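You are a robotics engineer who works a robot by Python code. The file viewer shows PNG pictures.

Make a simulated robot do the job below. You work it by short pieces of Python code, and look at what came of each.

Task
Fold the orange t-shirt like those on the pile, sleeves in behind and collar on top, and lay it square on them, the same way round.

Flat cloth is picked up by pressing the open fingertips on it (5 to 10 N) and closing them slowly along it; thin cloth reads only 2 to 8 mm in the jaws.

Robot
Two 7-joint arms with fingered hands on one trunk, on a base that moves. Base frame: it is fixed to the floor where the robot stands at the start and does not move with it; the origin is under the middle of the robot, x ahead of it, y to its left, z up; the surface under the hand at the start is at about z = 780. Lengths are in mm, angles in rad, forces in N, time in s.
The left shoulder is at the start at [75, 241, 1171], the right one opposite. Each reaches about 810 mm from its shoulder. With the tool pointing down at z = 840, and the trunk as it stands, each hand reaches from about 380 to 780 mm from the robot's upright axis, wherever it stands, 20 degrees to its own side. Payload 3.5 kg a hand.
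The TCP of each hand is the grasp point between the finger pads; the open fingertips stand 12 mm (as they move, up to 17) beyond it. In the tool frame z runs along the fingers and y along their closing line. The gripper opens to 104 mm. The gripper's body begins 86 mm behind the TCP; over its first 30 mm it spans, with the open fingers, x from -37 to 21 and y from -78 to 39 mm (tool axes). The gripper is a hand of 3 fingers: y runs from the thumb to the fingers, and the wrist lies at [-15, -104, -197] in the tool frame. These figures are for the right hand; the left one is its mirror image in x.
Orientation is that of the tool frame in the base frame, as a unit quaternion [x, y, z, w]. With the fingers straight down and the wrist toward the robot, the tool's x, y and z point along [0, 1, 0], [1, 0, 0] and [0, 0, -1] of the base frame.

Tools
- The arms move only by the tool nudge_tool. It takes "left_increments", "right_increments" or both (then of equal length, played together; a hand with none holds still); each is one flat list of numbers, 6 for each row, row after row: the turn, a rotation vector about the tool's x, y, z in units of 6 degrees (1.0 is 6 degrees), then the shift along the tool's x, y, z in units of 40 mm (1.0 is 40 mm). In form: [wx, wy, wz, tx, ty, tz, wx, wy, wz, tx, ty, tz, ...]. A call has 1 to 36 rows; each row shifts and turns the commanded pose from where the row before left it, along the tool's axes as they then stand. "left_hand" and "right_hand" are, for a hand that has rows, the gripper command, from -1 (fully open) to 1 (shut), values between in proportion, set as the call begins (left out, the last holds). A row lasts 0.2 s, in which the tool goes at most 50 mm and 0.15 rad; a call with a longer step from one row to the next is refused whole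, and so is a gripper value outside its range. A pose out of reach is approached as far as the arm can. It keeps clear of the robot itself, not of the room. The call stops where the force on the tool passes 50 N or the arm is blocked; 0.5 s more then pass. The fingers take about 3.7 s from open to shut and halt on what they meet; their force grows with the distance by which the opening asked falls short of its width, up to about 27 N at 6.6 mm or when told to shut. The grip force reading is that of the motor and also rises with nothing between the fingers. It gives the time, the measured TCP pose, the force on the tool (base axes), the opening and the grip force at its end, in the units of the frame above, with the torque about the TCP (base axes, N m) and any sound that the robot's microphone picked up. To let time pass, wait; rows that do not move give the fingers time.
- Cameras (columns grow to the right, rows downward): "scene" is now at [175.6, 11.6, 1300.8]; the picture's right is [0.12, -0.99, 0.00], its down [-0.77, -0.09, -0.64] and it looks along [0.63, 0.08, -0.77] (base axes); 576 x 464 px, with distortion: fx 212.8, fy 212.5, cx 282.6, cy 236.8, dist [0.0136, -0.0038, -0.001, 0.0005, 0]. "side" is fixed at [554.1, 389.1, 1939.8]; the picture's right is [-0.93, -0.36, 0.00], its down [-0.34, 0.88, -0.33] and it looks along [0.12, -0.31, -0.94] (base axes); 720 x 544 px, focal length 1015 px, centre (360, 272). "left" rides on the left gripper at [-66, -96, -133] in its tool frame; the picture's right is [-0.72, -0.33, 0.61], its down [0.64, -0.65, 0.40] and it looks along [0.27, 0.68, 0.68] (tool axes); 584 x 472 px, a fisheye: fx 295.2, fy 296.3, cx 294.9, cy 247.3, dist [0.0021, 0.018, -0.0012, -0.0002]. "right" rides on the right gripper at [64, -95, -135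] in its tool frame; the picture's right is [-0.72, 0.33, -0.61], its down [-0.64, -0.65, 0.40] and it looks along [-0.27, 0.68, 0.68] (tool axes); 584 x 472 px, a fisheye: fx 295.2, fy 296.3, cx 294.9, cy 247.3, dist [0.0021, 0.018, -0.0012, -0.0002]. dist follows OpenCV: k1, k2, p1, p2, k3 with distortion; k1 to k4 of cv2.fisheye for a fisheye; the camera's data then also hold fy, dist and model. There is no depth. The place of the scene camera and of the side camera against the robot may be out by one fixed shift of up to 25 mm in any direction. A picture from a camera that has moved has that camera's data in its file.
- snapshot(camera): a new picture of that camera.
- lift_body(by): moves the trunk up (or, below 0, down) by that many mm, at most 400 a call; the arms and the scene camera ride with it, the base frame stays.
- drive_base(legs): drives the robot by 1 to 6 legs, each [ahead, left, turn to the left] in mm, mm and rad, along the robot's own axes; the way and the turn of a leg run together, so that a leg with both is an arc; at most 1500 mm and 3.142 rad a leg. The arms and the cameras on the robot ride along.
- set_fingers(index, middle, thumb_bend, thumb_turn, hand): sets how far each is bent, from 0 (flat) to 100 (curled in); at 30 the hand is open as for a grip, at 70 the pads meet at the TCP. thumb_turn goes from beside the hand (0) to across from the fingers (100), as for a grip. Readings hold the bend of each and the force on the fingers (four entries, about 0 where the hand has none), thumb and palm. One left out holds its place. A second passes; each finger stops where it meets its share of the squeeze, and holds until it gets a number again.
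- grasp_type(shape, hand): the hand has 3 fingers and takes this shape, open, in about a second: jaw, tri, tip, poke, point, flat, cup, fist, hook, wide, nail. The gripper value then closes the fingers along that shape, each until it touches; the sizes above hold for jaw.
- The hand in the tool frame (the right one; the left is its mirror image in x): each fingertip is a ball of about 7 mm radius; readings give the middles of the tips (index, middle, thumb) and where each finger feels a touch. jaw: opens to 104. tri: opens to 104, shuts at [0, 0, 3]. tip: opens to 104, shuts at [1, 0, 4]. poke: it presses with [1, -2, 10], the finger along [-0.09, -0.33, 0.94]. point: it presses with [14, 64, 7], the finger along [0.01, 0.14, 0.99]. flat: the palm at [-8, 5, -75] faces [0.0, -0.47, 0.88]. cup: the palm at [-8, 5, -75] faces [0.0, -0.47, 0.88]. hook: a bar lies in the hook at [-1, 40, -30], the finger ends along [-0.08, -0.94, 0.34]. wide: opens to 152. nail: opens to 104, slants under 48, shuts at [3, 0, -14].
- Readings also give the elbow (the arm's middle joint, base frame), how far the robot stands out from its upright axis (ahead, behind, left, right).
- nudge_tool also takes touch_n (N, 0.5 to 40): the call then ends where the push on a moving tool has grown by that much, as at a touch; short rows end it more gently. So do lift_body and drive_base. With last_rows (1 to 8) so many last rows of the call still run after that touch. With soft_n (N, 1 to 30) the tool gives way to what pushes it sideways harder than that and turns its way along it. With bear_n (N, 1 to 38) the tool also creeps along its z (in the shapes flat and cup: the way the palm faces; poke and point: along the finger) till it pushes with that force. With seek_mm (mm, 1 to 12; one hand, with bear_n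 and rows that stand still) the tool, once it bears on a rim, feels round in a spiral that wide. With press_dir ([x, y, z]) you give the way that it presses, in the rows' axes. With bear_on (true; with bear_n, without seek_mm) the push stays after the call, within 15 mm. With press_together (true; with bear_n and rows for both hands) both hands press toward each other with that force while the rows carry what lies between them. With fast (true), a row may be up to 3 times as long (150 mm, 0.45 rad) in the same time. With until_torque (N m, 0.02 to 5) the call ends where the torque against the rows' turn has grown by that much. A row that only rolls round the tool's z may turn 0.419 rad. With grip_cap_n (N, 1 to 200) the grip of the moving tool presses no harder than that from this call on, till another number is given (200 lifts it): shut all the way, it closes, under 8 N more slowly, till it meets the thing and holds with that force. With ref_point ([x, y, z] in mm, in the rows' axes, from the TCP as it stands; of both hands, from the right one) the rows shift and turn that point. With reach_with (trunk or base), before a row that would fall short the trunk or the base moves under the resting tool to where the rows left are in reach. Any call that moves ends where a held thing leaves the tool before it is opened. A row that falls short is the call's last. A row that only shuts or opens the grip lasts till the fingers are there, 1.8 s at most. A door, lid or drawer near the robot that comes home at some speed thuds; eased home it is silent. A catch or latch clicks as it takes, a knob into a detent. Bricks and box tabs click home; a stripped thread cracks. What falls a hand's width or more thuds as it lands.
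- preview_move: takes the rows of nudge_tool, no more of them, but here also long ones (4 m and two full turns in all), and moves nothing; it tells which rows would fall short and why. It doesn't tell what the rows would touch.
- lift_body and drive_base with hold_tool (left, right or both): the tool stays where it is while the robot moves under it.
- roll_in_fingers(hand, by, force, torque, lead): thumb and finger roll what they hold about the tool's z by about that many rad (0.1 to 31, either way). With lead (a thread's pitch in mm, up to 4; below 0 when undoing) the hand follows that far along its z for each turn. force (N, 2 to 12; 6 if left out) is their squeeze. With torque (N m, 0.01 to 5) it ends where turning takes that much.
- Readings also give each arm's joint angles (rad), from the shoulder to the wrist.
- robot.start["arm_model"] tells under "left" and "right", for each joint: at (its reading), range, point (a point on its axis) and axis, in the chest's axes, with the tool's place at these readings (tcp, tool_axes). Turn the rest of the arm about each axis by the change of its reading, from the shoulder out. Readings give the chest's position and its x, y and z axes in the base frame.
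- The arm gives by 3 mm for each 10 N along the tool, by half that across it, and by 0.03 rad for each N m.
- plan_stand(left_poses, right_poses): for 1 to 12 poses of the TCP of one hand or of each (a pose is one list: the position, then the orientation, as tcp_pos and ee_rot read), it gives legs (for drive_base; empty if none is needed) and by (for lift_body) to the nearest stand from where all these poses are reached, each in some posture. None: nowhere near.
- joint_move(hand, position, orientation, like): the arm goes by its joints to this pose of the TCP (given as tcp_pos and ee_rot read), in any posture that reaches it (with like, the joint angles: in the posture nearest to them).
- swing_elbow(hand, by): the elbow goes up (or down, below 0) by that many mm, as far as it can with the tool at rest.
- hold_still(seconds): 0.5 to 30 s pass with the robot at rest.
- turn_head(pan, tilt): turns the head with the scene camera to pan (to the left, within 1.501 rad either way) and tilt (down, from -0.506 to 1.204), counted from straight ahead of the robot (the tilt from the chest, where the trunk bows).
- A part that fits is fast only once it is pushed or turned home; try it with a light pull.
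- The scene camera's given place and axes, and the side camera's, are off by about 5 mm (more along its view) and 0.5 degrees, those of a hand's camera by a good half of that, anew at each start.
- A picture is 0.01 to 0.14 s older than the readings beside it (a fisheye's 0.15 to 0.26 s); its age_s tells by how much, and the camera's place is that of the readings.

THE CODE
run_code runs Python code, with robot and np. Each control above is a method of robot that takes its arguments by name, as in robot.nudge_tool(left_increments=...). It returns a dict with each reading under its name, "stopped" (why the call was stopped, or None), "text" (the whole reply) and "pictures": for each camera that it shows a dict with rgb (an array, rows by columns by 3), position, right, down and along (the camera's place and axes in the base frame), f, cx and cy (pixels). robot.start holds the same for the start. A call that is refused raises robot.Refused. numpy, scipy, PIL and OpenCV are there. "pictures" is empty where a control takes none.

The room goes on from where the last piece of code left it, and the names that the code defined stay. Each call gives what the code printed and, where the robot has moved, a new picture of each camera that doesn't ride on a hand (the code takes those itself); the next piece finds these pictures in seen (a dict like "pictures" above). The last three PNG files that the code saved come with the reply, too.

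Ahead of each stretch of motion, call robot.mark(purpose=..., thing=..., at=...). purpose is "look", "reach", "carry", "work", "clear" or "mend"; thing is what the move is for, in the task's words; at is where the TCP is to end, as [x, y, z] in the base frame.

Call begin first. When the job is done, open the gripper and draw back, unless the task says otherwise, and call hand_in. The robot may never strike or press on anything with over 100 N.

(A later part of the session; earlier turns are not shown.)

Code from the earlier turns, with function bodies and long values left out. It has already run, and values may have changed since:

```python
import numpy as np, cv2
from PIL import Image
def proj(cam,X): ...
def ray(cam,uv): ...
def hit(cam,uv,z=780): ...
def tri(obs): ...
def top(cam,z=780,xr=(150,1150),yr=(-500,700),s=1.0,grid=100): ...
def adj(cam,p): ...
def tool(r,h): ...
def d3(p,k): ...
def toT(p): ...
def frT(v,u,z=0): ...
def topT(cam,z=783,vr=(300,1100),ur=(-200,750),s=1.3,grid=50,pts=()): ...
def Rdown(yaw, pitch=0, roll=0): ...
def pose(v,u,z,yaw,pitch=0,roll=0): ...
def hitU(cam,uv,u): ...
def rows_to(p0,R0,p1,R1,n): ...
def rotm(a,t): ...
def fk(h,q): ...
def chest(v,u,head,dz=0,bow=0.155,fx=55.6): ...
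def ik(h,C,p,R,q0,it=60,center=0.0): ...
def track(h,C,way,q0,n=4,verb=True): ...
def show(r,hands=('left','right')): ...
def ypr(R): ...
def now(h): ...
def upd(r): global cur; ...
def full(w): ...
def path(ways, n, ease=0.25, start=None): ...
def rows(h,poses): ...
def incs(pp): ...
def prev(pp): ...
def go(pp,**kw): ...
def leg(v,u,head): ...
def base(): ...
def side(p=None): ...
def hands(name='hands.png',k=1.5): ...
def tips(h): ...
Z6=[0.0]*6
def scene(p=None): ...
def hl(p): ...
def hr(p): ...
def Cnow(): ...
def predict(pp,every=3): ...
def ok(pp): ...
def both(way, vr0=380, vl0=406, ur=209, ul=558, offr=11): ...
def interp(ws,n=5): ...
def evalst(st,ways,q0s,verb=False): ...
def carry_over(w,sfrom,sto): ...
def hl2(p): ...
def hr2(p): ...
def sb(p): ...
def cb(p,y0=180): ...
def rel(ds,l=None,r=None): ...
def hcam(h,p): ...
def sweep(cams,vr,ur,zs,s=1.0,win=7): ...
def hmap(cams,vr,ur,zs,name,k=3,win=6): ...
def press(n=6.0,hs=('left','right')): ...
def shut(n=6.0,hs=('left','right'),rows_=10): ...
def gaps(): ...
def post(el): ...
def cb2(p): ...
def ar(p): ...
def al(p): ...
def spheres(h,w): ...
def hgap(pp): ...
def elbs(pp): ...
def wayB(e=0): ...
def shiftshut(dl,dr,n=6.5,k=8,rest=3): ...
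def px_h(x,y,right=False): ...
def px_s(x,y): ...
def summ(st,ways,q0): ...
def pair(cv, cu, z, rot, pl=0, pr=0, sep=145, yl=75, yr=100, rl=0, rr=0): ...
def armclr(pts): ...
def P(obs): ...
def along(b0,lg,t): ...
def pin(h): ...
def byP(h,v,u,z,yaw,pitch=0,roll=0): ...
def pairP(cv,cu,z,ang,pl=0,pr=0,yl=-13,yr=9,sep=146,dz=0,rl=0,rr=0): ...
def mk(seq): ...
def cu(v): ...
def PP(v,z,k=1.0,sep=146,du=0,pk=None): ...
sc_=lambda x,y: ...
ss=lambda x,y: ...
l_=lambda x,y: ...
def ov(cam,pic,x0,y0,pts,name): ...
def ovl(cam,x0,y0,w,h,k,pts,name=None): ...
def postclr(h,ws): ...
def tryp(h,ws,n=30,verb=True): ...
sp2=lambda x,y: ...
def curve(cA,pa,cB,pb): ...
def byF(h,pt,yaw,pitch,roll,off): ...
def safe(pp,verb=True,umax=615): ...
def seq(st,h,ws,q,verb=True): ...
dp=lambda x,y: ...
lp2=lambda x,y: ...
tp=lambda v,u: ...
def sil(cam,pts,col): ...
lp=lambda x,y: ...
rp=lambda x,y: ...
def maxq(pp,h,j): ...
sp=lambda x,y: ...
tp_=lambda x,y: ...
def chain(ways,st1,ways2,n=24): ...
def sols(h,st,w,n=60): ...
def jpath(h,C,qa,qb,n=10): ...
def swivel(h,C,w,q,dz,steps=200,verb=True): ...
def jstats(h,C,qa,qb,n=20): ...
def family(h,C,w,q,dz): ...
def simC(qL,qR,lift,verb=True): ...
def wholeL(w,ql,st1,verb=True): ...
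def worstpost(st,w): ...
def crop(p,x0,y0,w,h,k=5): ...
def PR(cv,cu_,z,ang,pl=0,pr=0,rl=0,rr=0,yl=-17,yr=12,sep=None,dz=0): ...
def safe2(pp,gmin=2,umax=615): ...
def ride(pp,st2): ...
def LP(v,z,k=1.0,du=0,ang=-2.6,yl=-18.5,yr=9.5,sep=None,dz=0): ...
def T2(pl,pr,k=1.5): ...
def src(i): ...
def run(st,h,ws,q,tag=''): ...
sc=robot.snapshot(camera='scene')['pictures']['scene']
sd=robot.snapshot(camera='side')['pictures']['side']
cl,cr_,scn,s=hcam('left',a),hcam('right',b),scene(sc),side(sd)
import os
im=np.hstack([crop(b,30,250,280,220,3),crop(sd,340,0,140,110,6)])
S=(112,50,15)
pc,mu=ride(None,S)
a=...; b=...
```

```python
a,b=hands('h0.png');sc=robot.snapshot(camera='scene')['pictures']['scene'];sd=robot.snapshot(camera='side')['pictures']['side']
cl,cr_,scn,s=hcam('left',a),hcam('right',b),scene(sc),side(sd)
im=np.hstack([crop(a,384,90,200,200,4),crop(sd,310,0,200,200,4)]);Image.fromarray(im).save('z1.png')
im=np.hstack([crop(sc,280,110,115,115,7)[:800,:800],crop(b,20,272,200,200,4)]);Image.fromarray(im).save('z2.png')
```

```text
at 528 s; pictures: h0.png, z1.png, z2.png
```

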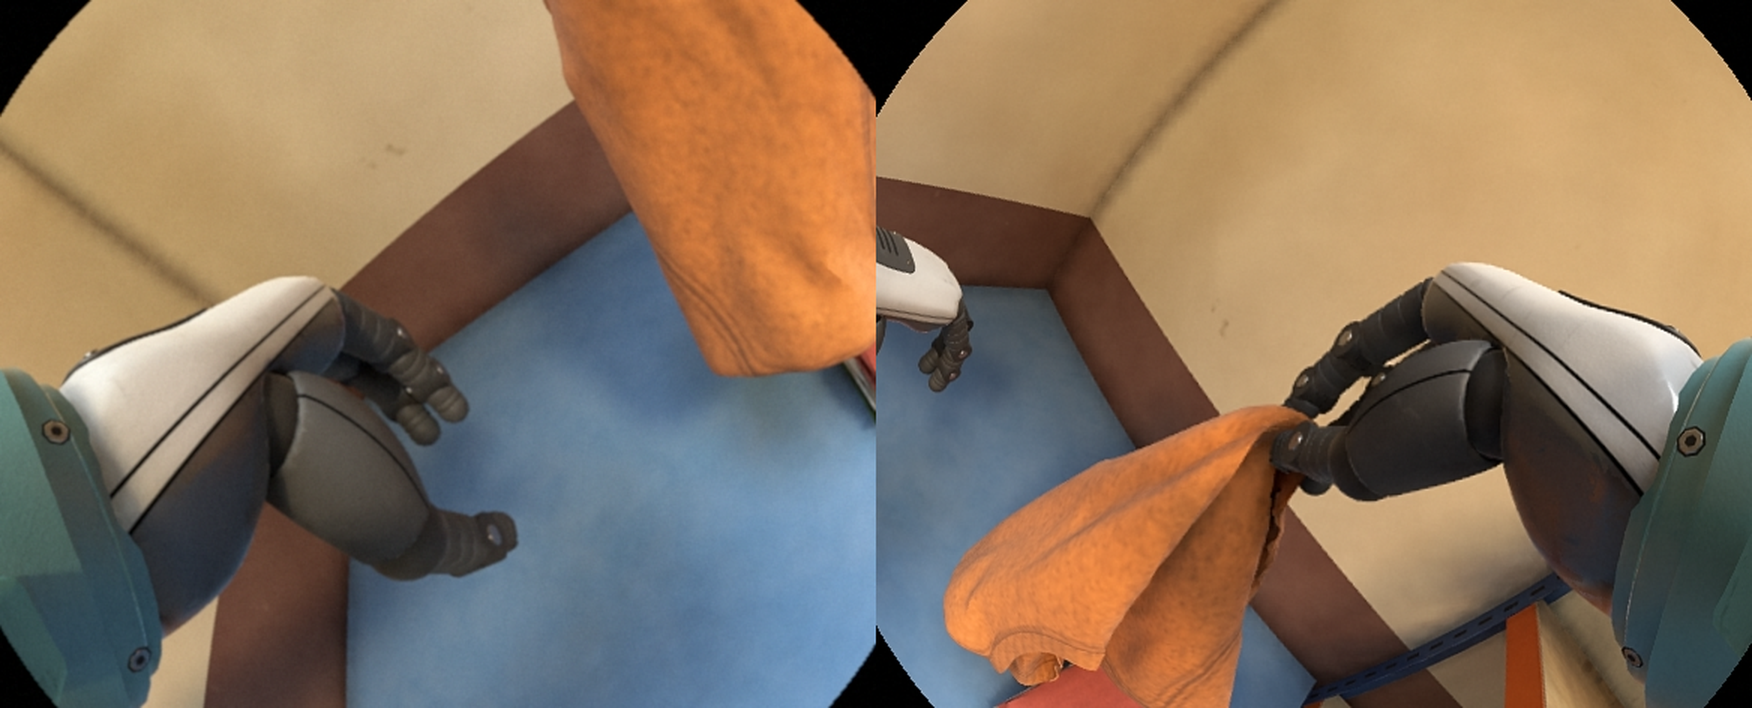

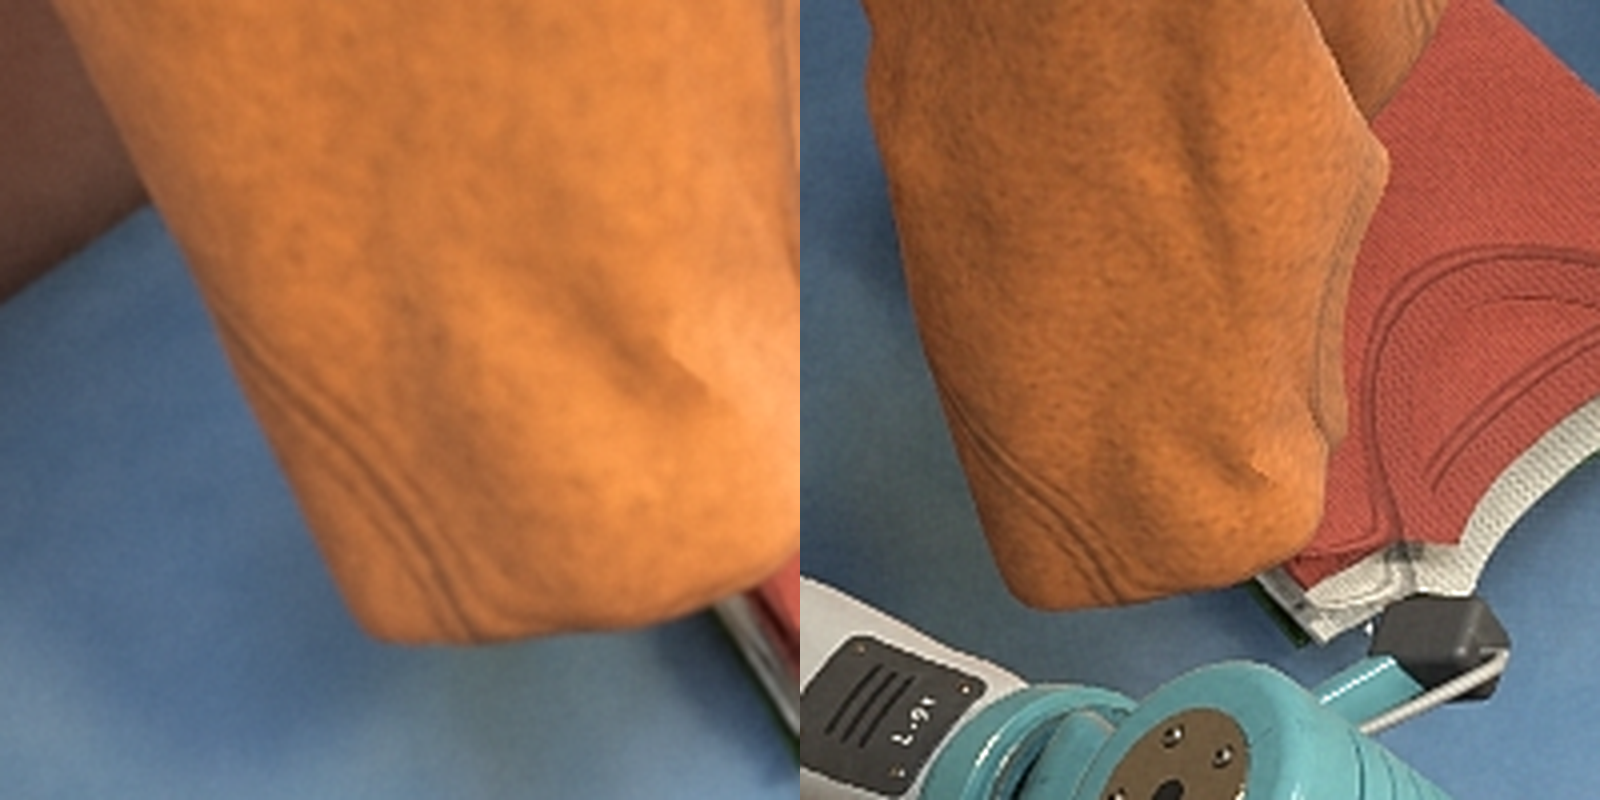

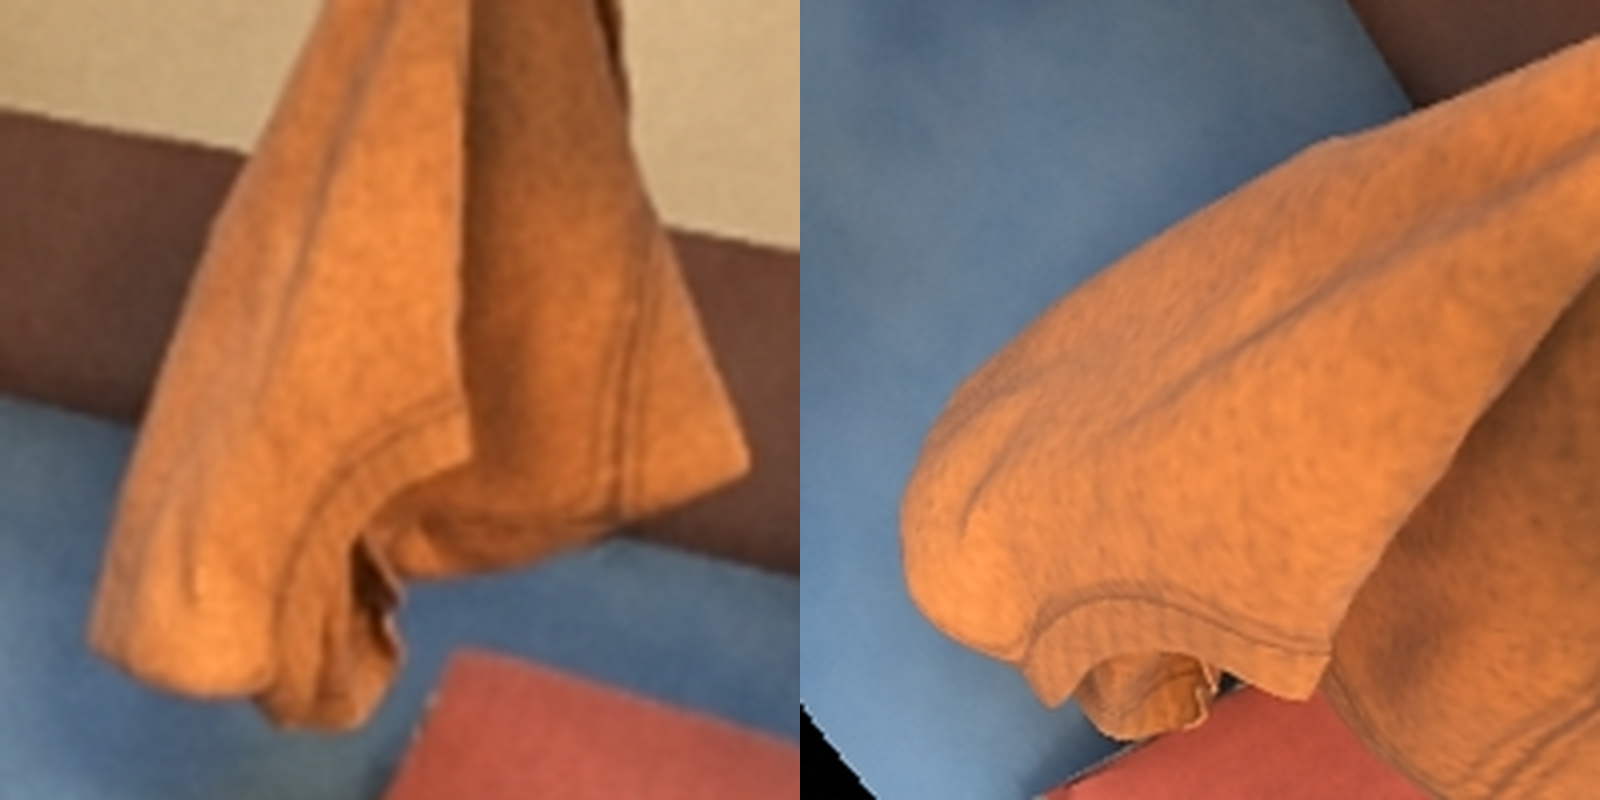

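```python
def PL(x,y): return (cl,(384+x/4,90+y/4))
def PS(x,y): return (s,(310+(x-800)/4,y/4))
print('corner',P([PL(365,632),PS(1018,600)]),P([PL(365,632),PS(1018,600),(scn,(280+92/7,110+648/7))]))
print('seam bottom',P([PL(463,638),PS(1117,600)]))
print('seam top',P([PL(232,335),PS(953,405)]))
print('dent',P([PL(708,390),PS(1268,480)]))
print('ridge end',P([(cl,(565/1.5,75/1.5)),PS(870,80)]))
print(toT(cl['position']))
```

```text
corner (array([671., 243., 940.]), array([1., 1.])) (array([672., 242., 940.]), array([1.5, 0.5, 1. ]))
seam bottom (array([644., 233., 965.]), array([1., 1.]))
seam top (array([707., 234., 986.]), array([3.6, 3.6]))
dent (array([ 629.,  195., 1004.]), array([0.8, 0.8]))
ridge end (array([ 754.,  218., 1067.]), array([4.9, 4.9]))
[ 548.33522372  261.38756363 1125.27955116]
at 528 s; pictures: none, as the robot has not moved
```

```python
G=full((664,226,958,15,0,-62));zt=toT(Rdown(*G[3:])[:,2]);print(zt)
pre=G.copy();pre[:3]-=48*zt
pp=path({'left':[(650,315,1000,13,5,-30),pre]},12)
if safe2(pp):
    robot.mark(purpose='mend',thing='orange t-shirt',at=[float(x) for x in frT(*G[:3])])
    go(pp,left_hand=-0.1);a,b=hands('h0.png')
    sc=robot.snapshot(camera='scene')['pictures']['scene'];sd=robot.snapshot(camera='side')['pictures']['side']
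    cl,cr_,scn,s=hcam('left',a),hcam('right',b),scene(sc),side(sd)
    Image.fromarray(np.hstack([crop(sc,255,130,115,115,7)[:800,:800],crop(sd,280,20,200,200,4)])).save('z1.png');print(np.round(tips('left')))
```

```text
[ 0.22852365 -0.85286188 -0.46947156]
left ik 0 maxu 561 handu 467 armpost 496 handpost 387 minz 1060 elb [ 272.  558. 1121.] [ 1.5   0.86 -1.63  1.76  1.13 -0.19  1.53]
hgap 143 reach True => safe True
t 530.3 stopped None
  left [653.4 267.3 980.4] ypr [ 15.2   0.2 -61.9] F [1.5, 0.9, 3.7] w 55.4 gf 0.1 elb [ 271.  558. 1117.] q [ 1.47  0.86 -1.6   1.76  1.11 -0.21  1.53]
  right [ 712.   156.7 1199.8] ypr [27.2 24.7 -0.1] F [-0.1, 0.5, -0.1] w 0.0 gf 26.9 elb [ 547. -186. 1207.] q [ 1.8   0.41 -1.12  1.73  0.78 -1.47  0.97]
[[690. 271. 984.]
 [687. 279. 969.]
 [620. 255. 979.]]
at 531 s; pictures: scene, side, h0.png, z1.png
```

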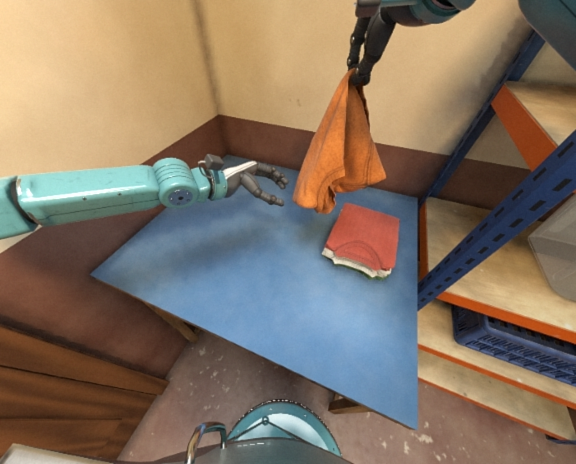

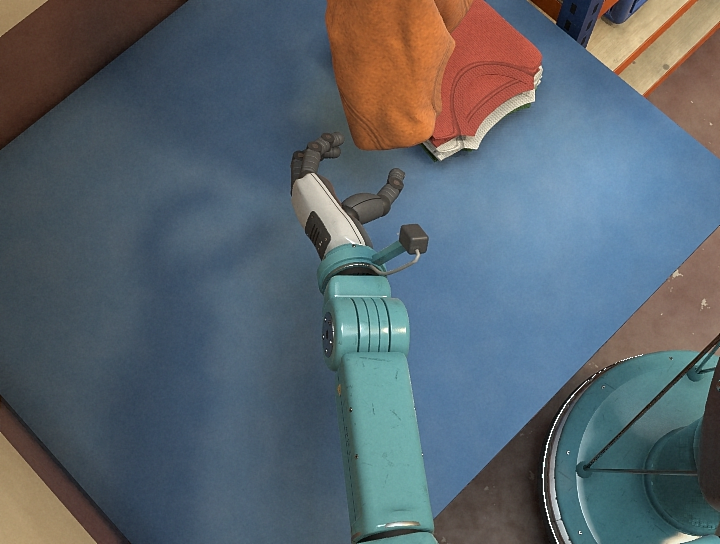

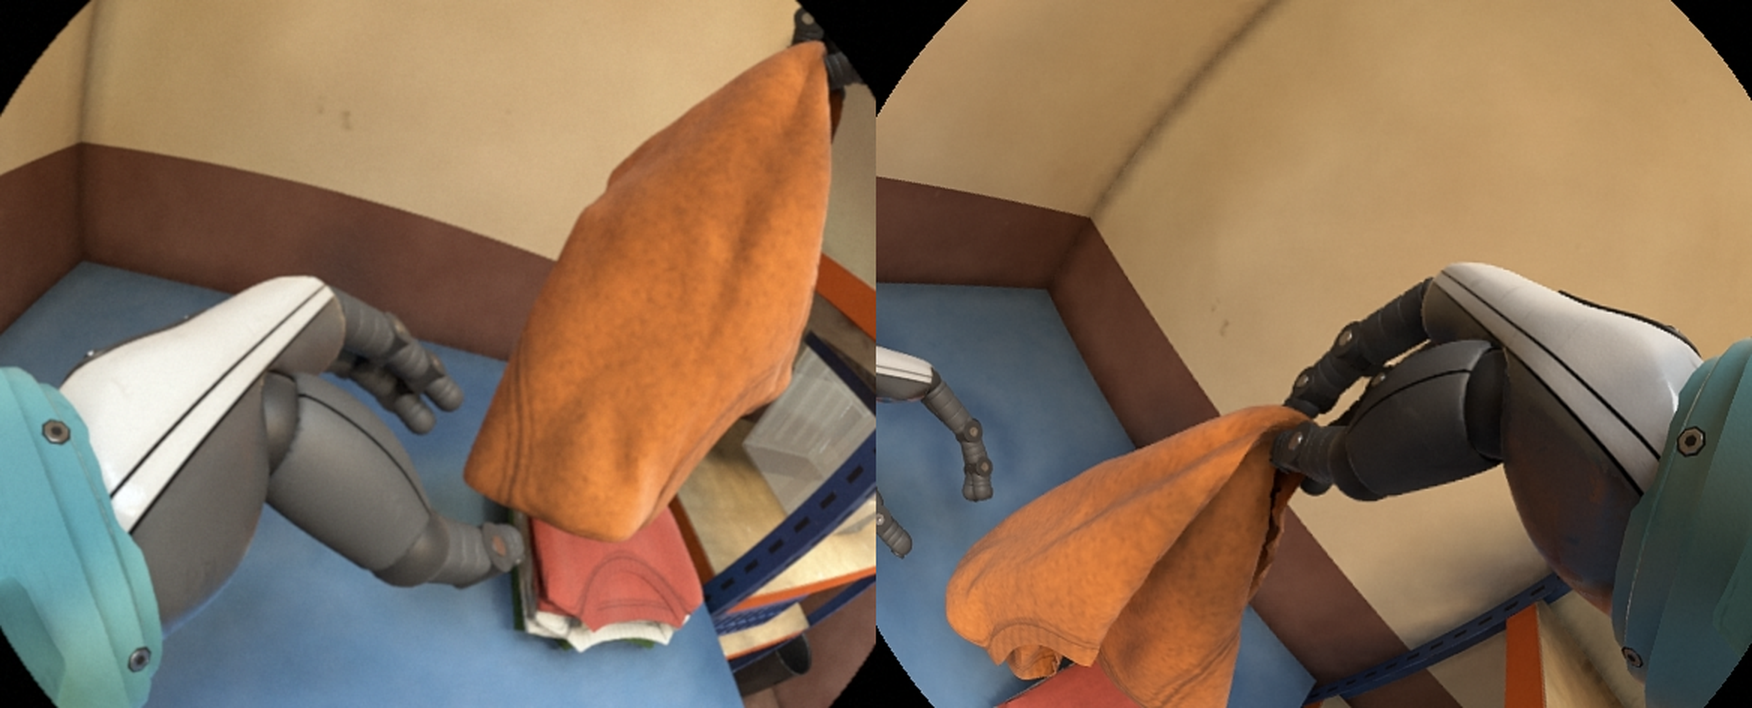

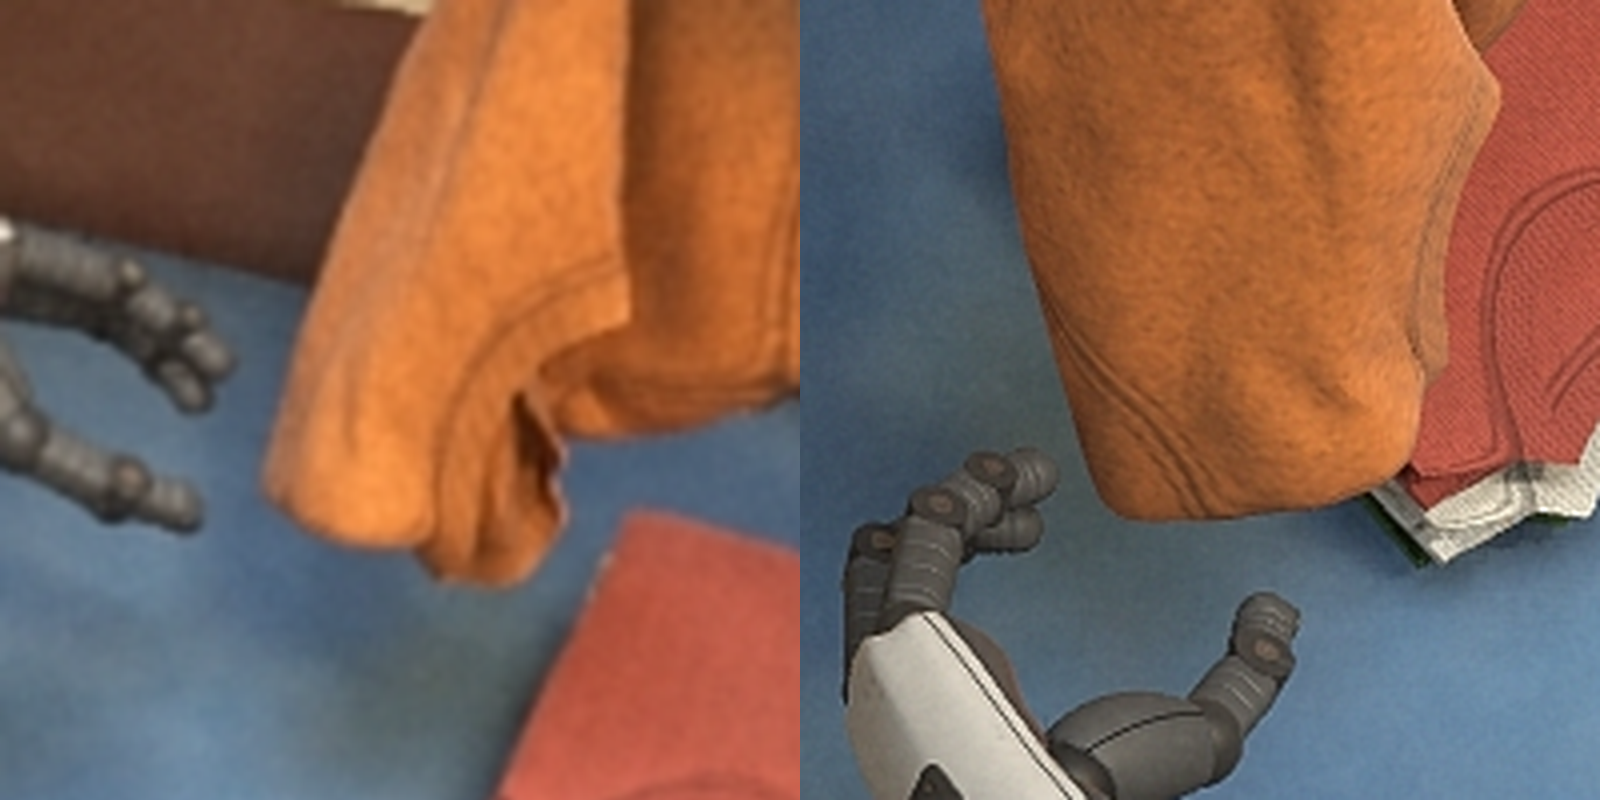

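```python
def PL(x,y): return (cl,(x/1.5,y/1.5))
def PS(x,y): return (s,(280+(x-800)/4,20+y/4))
print('corner',P([PL(467,480),PS(1112,512)]),P([PL(467,480),PS(1112,512),(scn,(255+264/7,130+495/7))]))
print('seam bottom',P([PL(511,506),PS(1205,515)]))
print('seam mid',P([PL(522,440),PS(1150,420)]))
print('seam top',P([PL(510,382),PS(1048,312)]))
print('dent',P([PL(648,490),PS(1357,390)]))
print('ridge end',P([PL(608,185),(s,(327,20))]))
```

```text
corner (array([677., 245., 943.]), array([1.7, 1.7])) (array([677., 244., 942.]), array([1.8, 1.7, 0.4]))
seam bottom (array([653., 232., 958.]), array([2.3, 2.3]))
seam mid (array([677., 231., 978.]), array([1.7, 1.7]))
seam top (array([718., 228., 979.]), array([1.4, 1.4]))
dent (array([ 633.,  197., 1005.]), array([3.9, 3.9]))
ridge end (array([ 743.,  220., 1090.]), array([2.8, 2.8]))
at 531 s; pictures: none, as the robot has not moved
```

```python
pp=path({'left':[(668,252,968,7,0,-66),(672,225,958,4,0,-68)]},7)
if safe2(pp):
    go(pp)
    r=upd(robot.nudge_tool(left_increments=Z6*10,left_hand=1));show(r);gaps()
    a,b=hands('h0.png')
    sc=robot.snapshot(camera='scene')['pictures']['scene'];sd=robot.snapshot(camera='side')['pictures']['side']
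    Image.fromarray(np.hstack([crop(sc,255,130,115,115,7)[:800,:800],crop(sd,280,20,200,200,4)])).save('z1.png')
```

```text
left ik 0 maxu 556 handu 475 armpost 549 handpost 347 minz 1018 elb [ 352.  497. 1188.] [ 1.86  0.52 -2.35  1.46  1.18  0.45  1.84]
hgap 207 reach True => safe True
t 532.5 stopped None
  left [671.7 224.9 958.1] ypr [  3.9  -0.1 -68. ] F [1.0, 1.0, 3.5] w 55.4 gf 0.1 elb [ 346.  504. 1177.] q [ 1.82  0.55 -2.26  1.46  1.06  0.39  1.9 ]
  right [ 711.8  156.9 1199.8] ypr [27.2 24.8 -0.2] F [-1.1, 0.6, 0.0] w 0.0 gf 27.1 elb [ 547. -186. 1206.] q [ 1.81  0.41 -1.12  1.73  0.79 -1.47  0.96]
t 537.5 stopped None
  left [671.8 225.  958.1] ypr [  3.9  -0.  -67.9] F [1.1, 1.3, 3.8] w 0.0 gf 27.4 elb [ 346.  504. 1177.] q [ 1.82  0.55 -2.26  1.46  1.06  0.39  1.9 ]
  right [ 711.9  156.7 1199.7] ypr [27.2 24.8 -0.2] F [-0.7, 0.6, -0.2] w 0.0 gf 26.5 elb [ 547. -186. 1206.] q [ 1.81  0.41 -1.12  1.73  0.79 -1.47  0.96]
  left [[-7.3, 3.2, 4.7], [12.9, 0.3, 1.4], [3.3, -2.6, 1.7]] gaps [-1.6 -4. ]
  right [[8.6, 11.7, 3.8], [-9.8, -4.8, 2.4], [4.3, -0.7, 1.9]] gaps [-0.7  0.7]
at 538 s; pictures: scene, side, h0.png, z1.png
```

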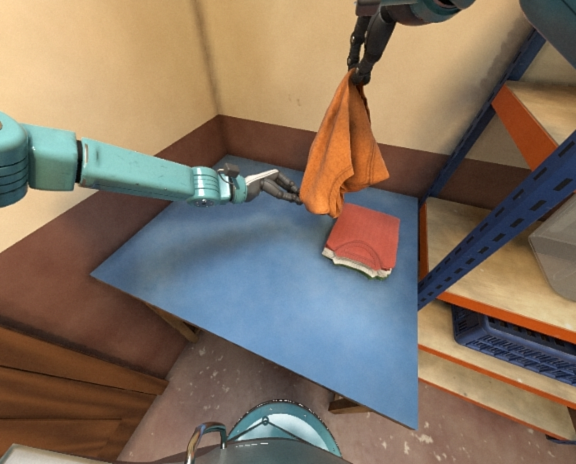

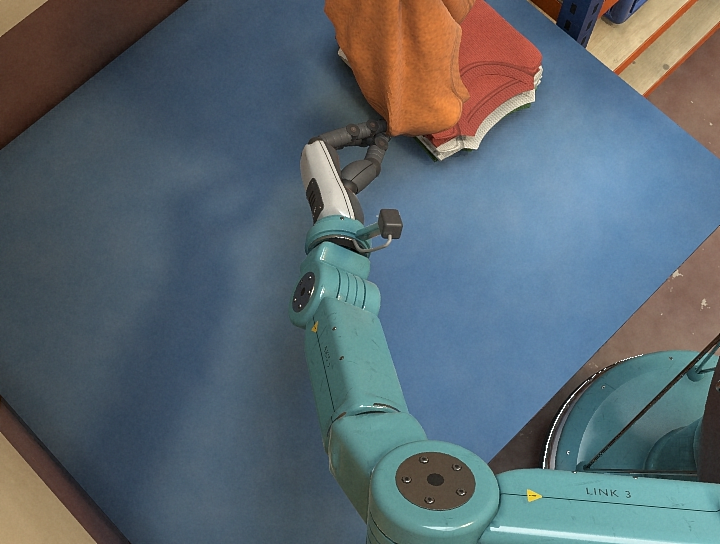

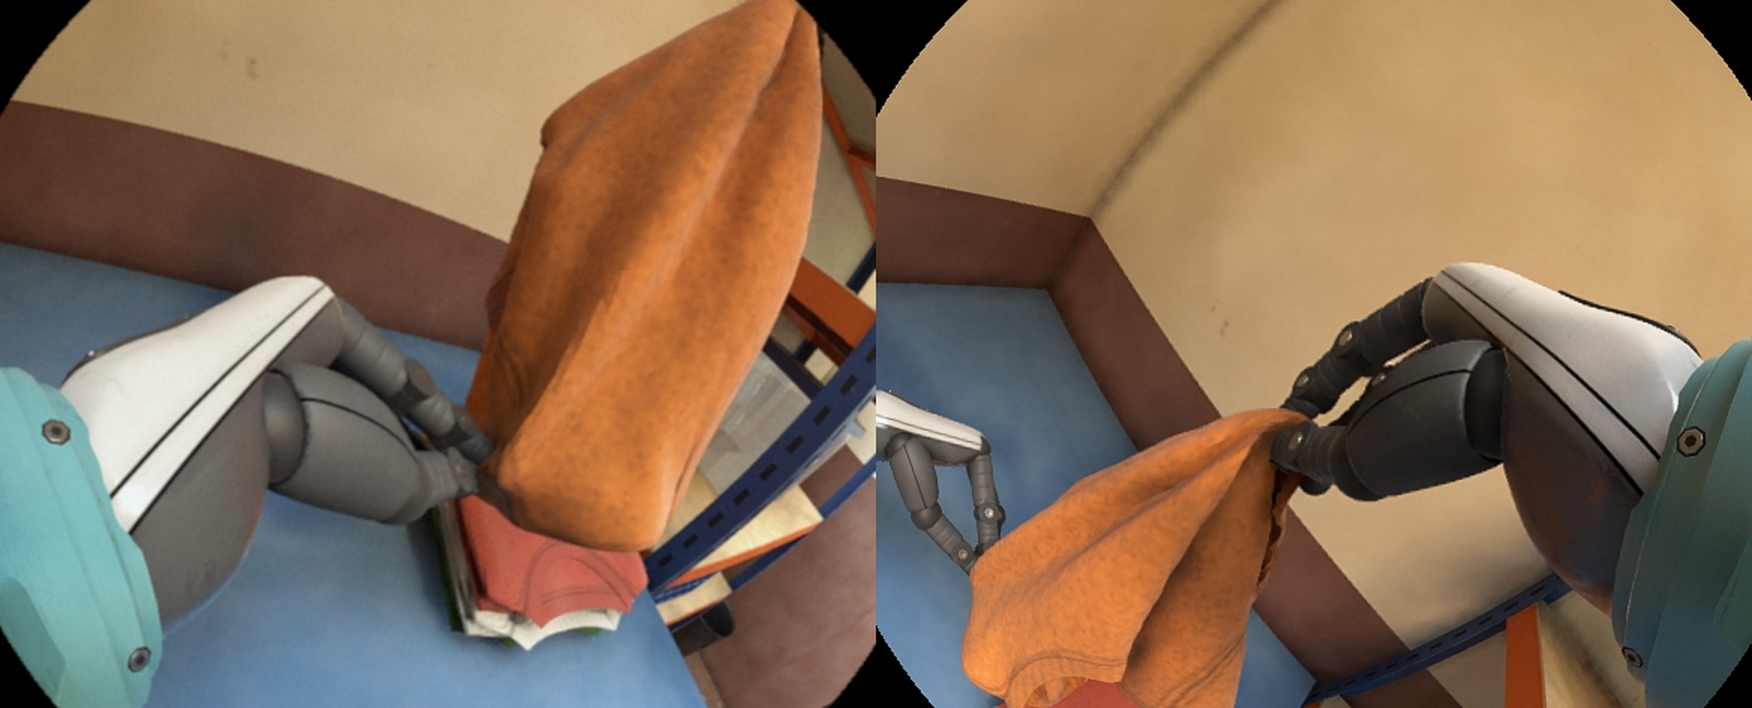

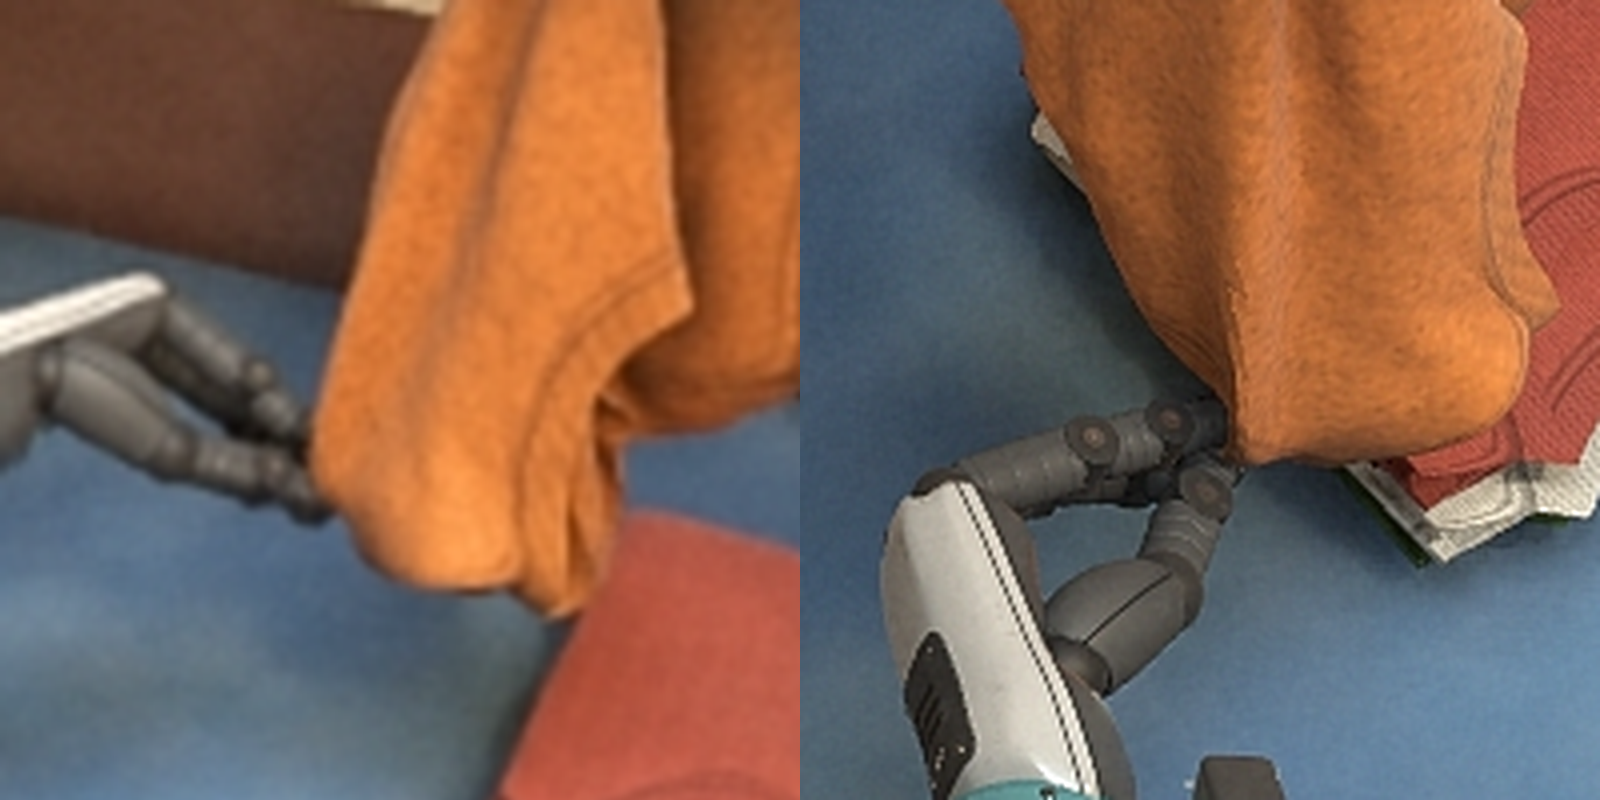

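```python
ways={'left':[(660,330,980,4,0,-50),(600,540,965,2,0,-15),(570,565,930,0,0,0),(565,530,905,0,0,0),(565,470,890,0,0,0)],
      'right':[(690,215,1195,30,26,0),(600,385,1140,40,28,0),(586,398,1055,40,25,0),(603,320,990,40,18,0),(625,235,935,40,10,0)]}
pp=path(ways,34)
if safe2(pp):
    robot.mark(purpose='mend',thing='orange t-shirt',at=[float(x) for x in frT(625,235,935)])
    go(pp,left_hand=0.2);gaps();a,b=hands('h0.png')
    sd=side();Image.fromarray(topT(sd,790,(400,800),(100,600),2.2,grid=50)).save('top.png')
```

```text
left ik 56 maxu 607 handu 652 armpost 553 handpost 351 minz 1022 elb [ 253.  567. 1229.] [ 2.13  0.89 -2.54  1.55 -0.95  0.32  2.97]
right ik 0 maxu 272 handu 426 armpost 101 handpost 169 minz 1099 elb [ 541. -144. 1099.] [ 1.47  0.28 -1.47  1.75  0.62 -1.22  1.12]
hgap 105 reach False => safe False
at 538 s; pictures: scene, side
```

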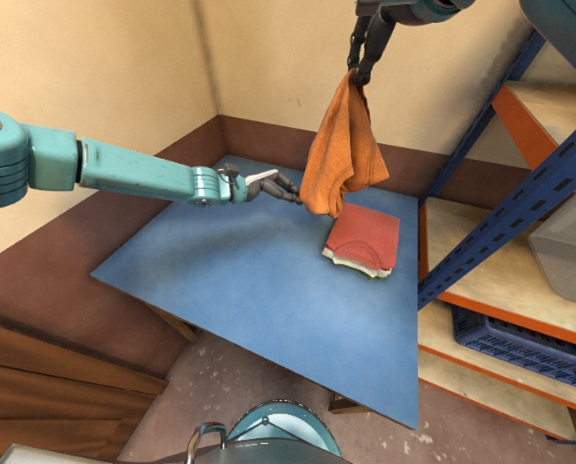

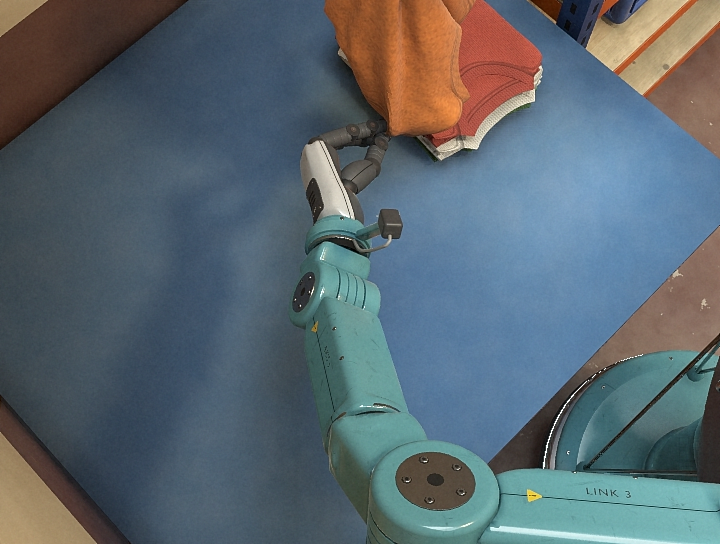

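```python
ways={'left':[(668,252,968,7,0,-66),(653,267,980,15,0,-62),(645,330,995,14,4,-30),(600,530,975,8,0,-5),(570,560,935,4,0,0),(565,530,905,2,0,0),(565,470,890,0,0,0)],
      'right':[(712,158,1200,27,25,0),(711,160,1200,27,25,0),(690,215,1195,30,26,0),(600,385,1140,40,28,0),(586,398,1055,40,25,0),(603,320,990,40,18,0),(625,235,935,40,10,0)]}
pp=path(ways,36);print(maxq(pp,'left',5),maxq(pp,'left',1));prev(pp)
if safe2(pp):
    robot.mark(purpose='mend',thing='orange t-shirt',at=[float(x) for x in frT(625,235,935)])
    go(pp,left_hand=0.2);gaps();a,b=hands('h0.png')
    sd=side();Image.fromarray(topT(sd,790,(400,800),(100,600),2.2,grid=50)).save('top.png')
```

```text
(np.float64(-0.81), np.float64(0.39)) (np.float64(0.56), np.float64(1.16))
left_increments max step 28.3 mm 6.9 deg
right_increments max step 28.4 mm 1.8 deg
every row is in reach
left ik 0 maxu 594 handu 618 armpost 554 handpost 352 minz 1021 elb [ 217.  587. 1179.] [ 1.85  1.08 -2.    1.85  1.07 -0.71  0.78]
right ik 0 maxu 272 handu 427 armpost 101 handpost 168 minz 1099 elb [ 541. -144. 1099.] [ 1.47  0.28 -1.47  1.75  0.62 -1.22  1.12]
hgap 81 reach True => safe True
t 545.1 stopped None
  left [564.2 469.7 889.9] ypr [ 0.1 -0.   0. ] F [0.3, 0.4, -0.4] w 41.8 gf 0.1 elb [ 217.  587. 1181.] q [ 1.86  1.08 -2.03  1.86  1.07 -0.7   0.79]
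  right [624.7 235.4 934.9] ypr [40.1 10.1 -0.1] F [-0.6, 0.8, 0.8] w 0.0 gf 27.2 elb [ 549. -141. 1147.] q [ 1.66  0.28 -1.69  1.75  0.7  -1.11  1.28]
  left [[-6.1, 28.1, 3.6], [11.3, 27.5, 3.6], [-1.1, -28.0, 2.9]] gaps [42.3 42.9]
  right [[8.6, 11.7, 3.8], [-9.8, -4.8, 2.4], [4.8, -1.3, 1.2]] gaps [-0.2  1.1]
at 545 s; pictures: scene, side, h0.png, top.png
```

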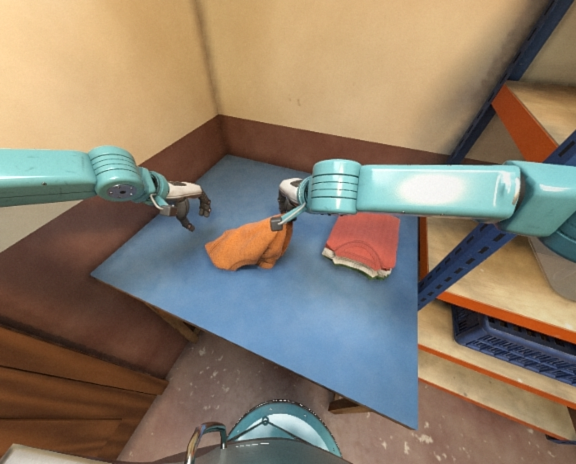

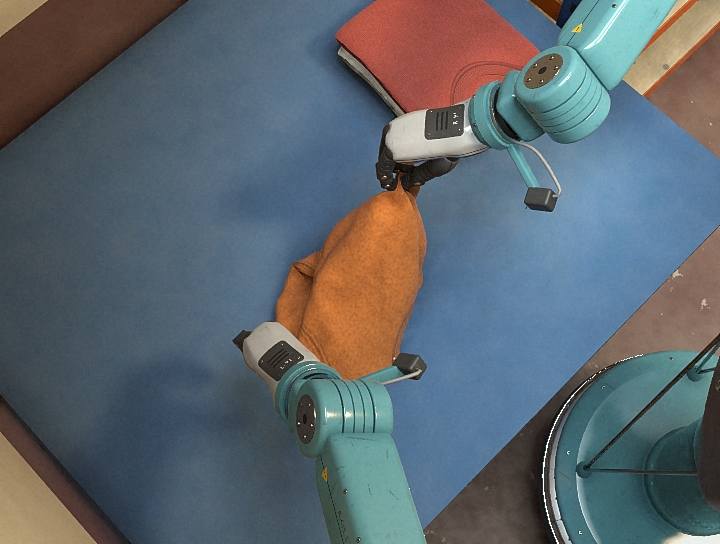

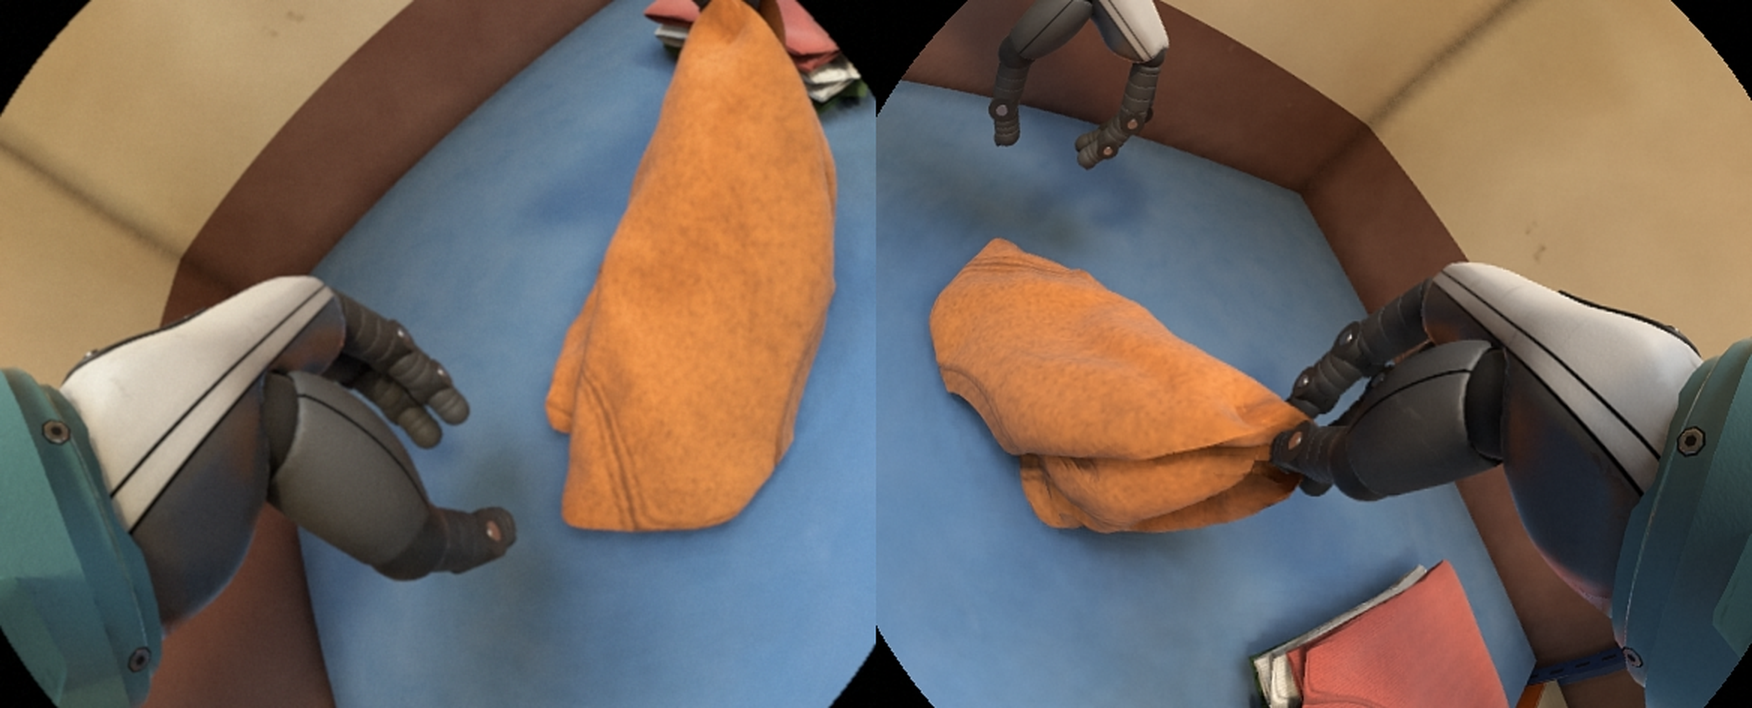

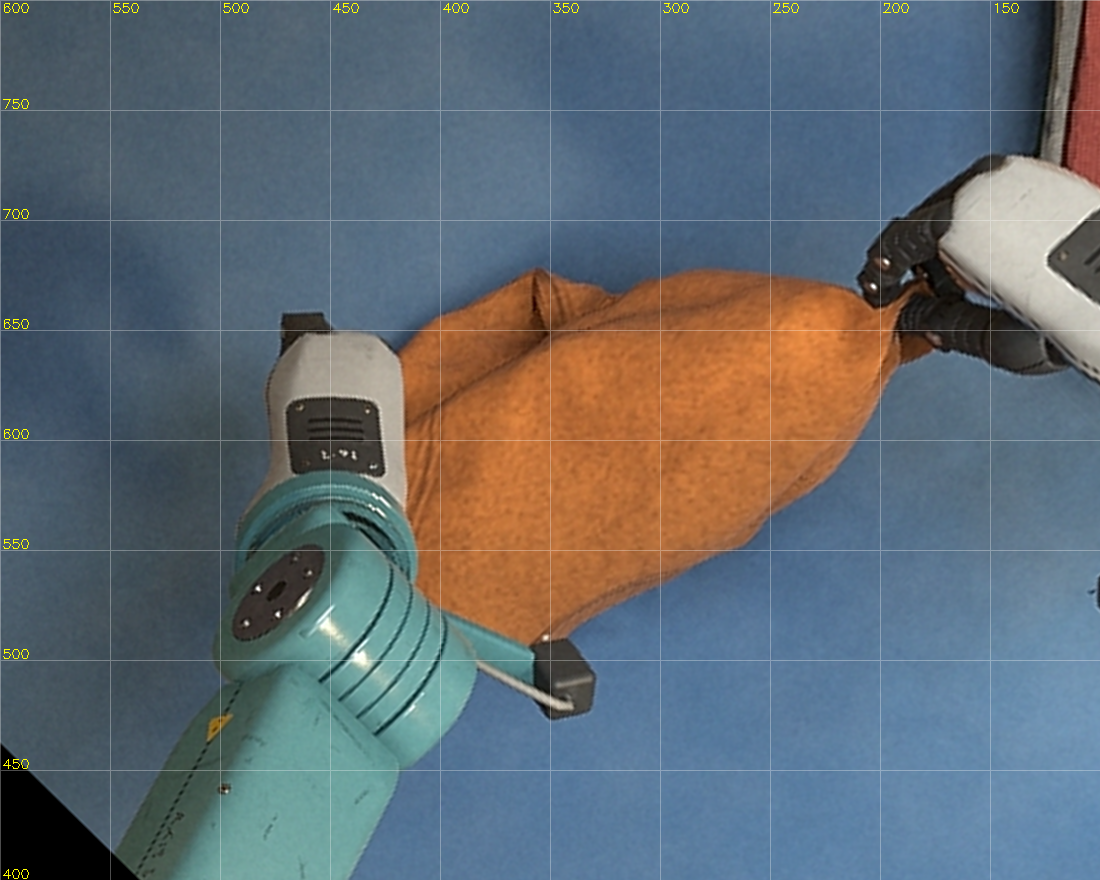

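```python
cl,cr_=hcam('left',a),hcam('right',b)
def PL(x,y): return (cl,(x/1.5,y/1.5))
def PRr(x,y): return (cr_,((x-876)/1.5,y/1.5))
print('corner',P([PL(566,520),PRr(997,238)]),'seam',P([PL(636,530),PRr(972,262)]),'seam top',P([PL(580,372),PRr(1075,272)]))
Image.fromarray(np.hstack([topT(cl,790,(460,700),(300,500),3.5,grid=20),topT(cr_,790,(460,700),(300,500),3.5,grid=20)])).save('top.png')
```

```text
corner (array([550., 468., 796.]), array([0.8, 0.8])) seam (array([526., 439., 798.]), array([3.1, 3.1])) seam top (array([599., 413., 827.]), array([1.4, 1.4]))
at 545 s; pictures: top.png
```

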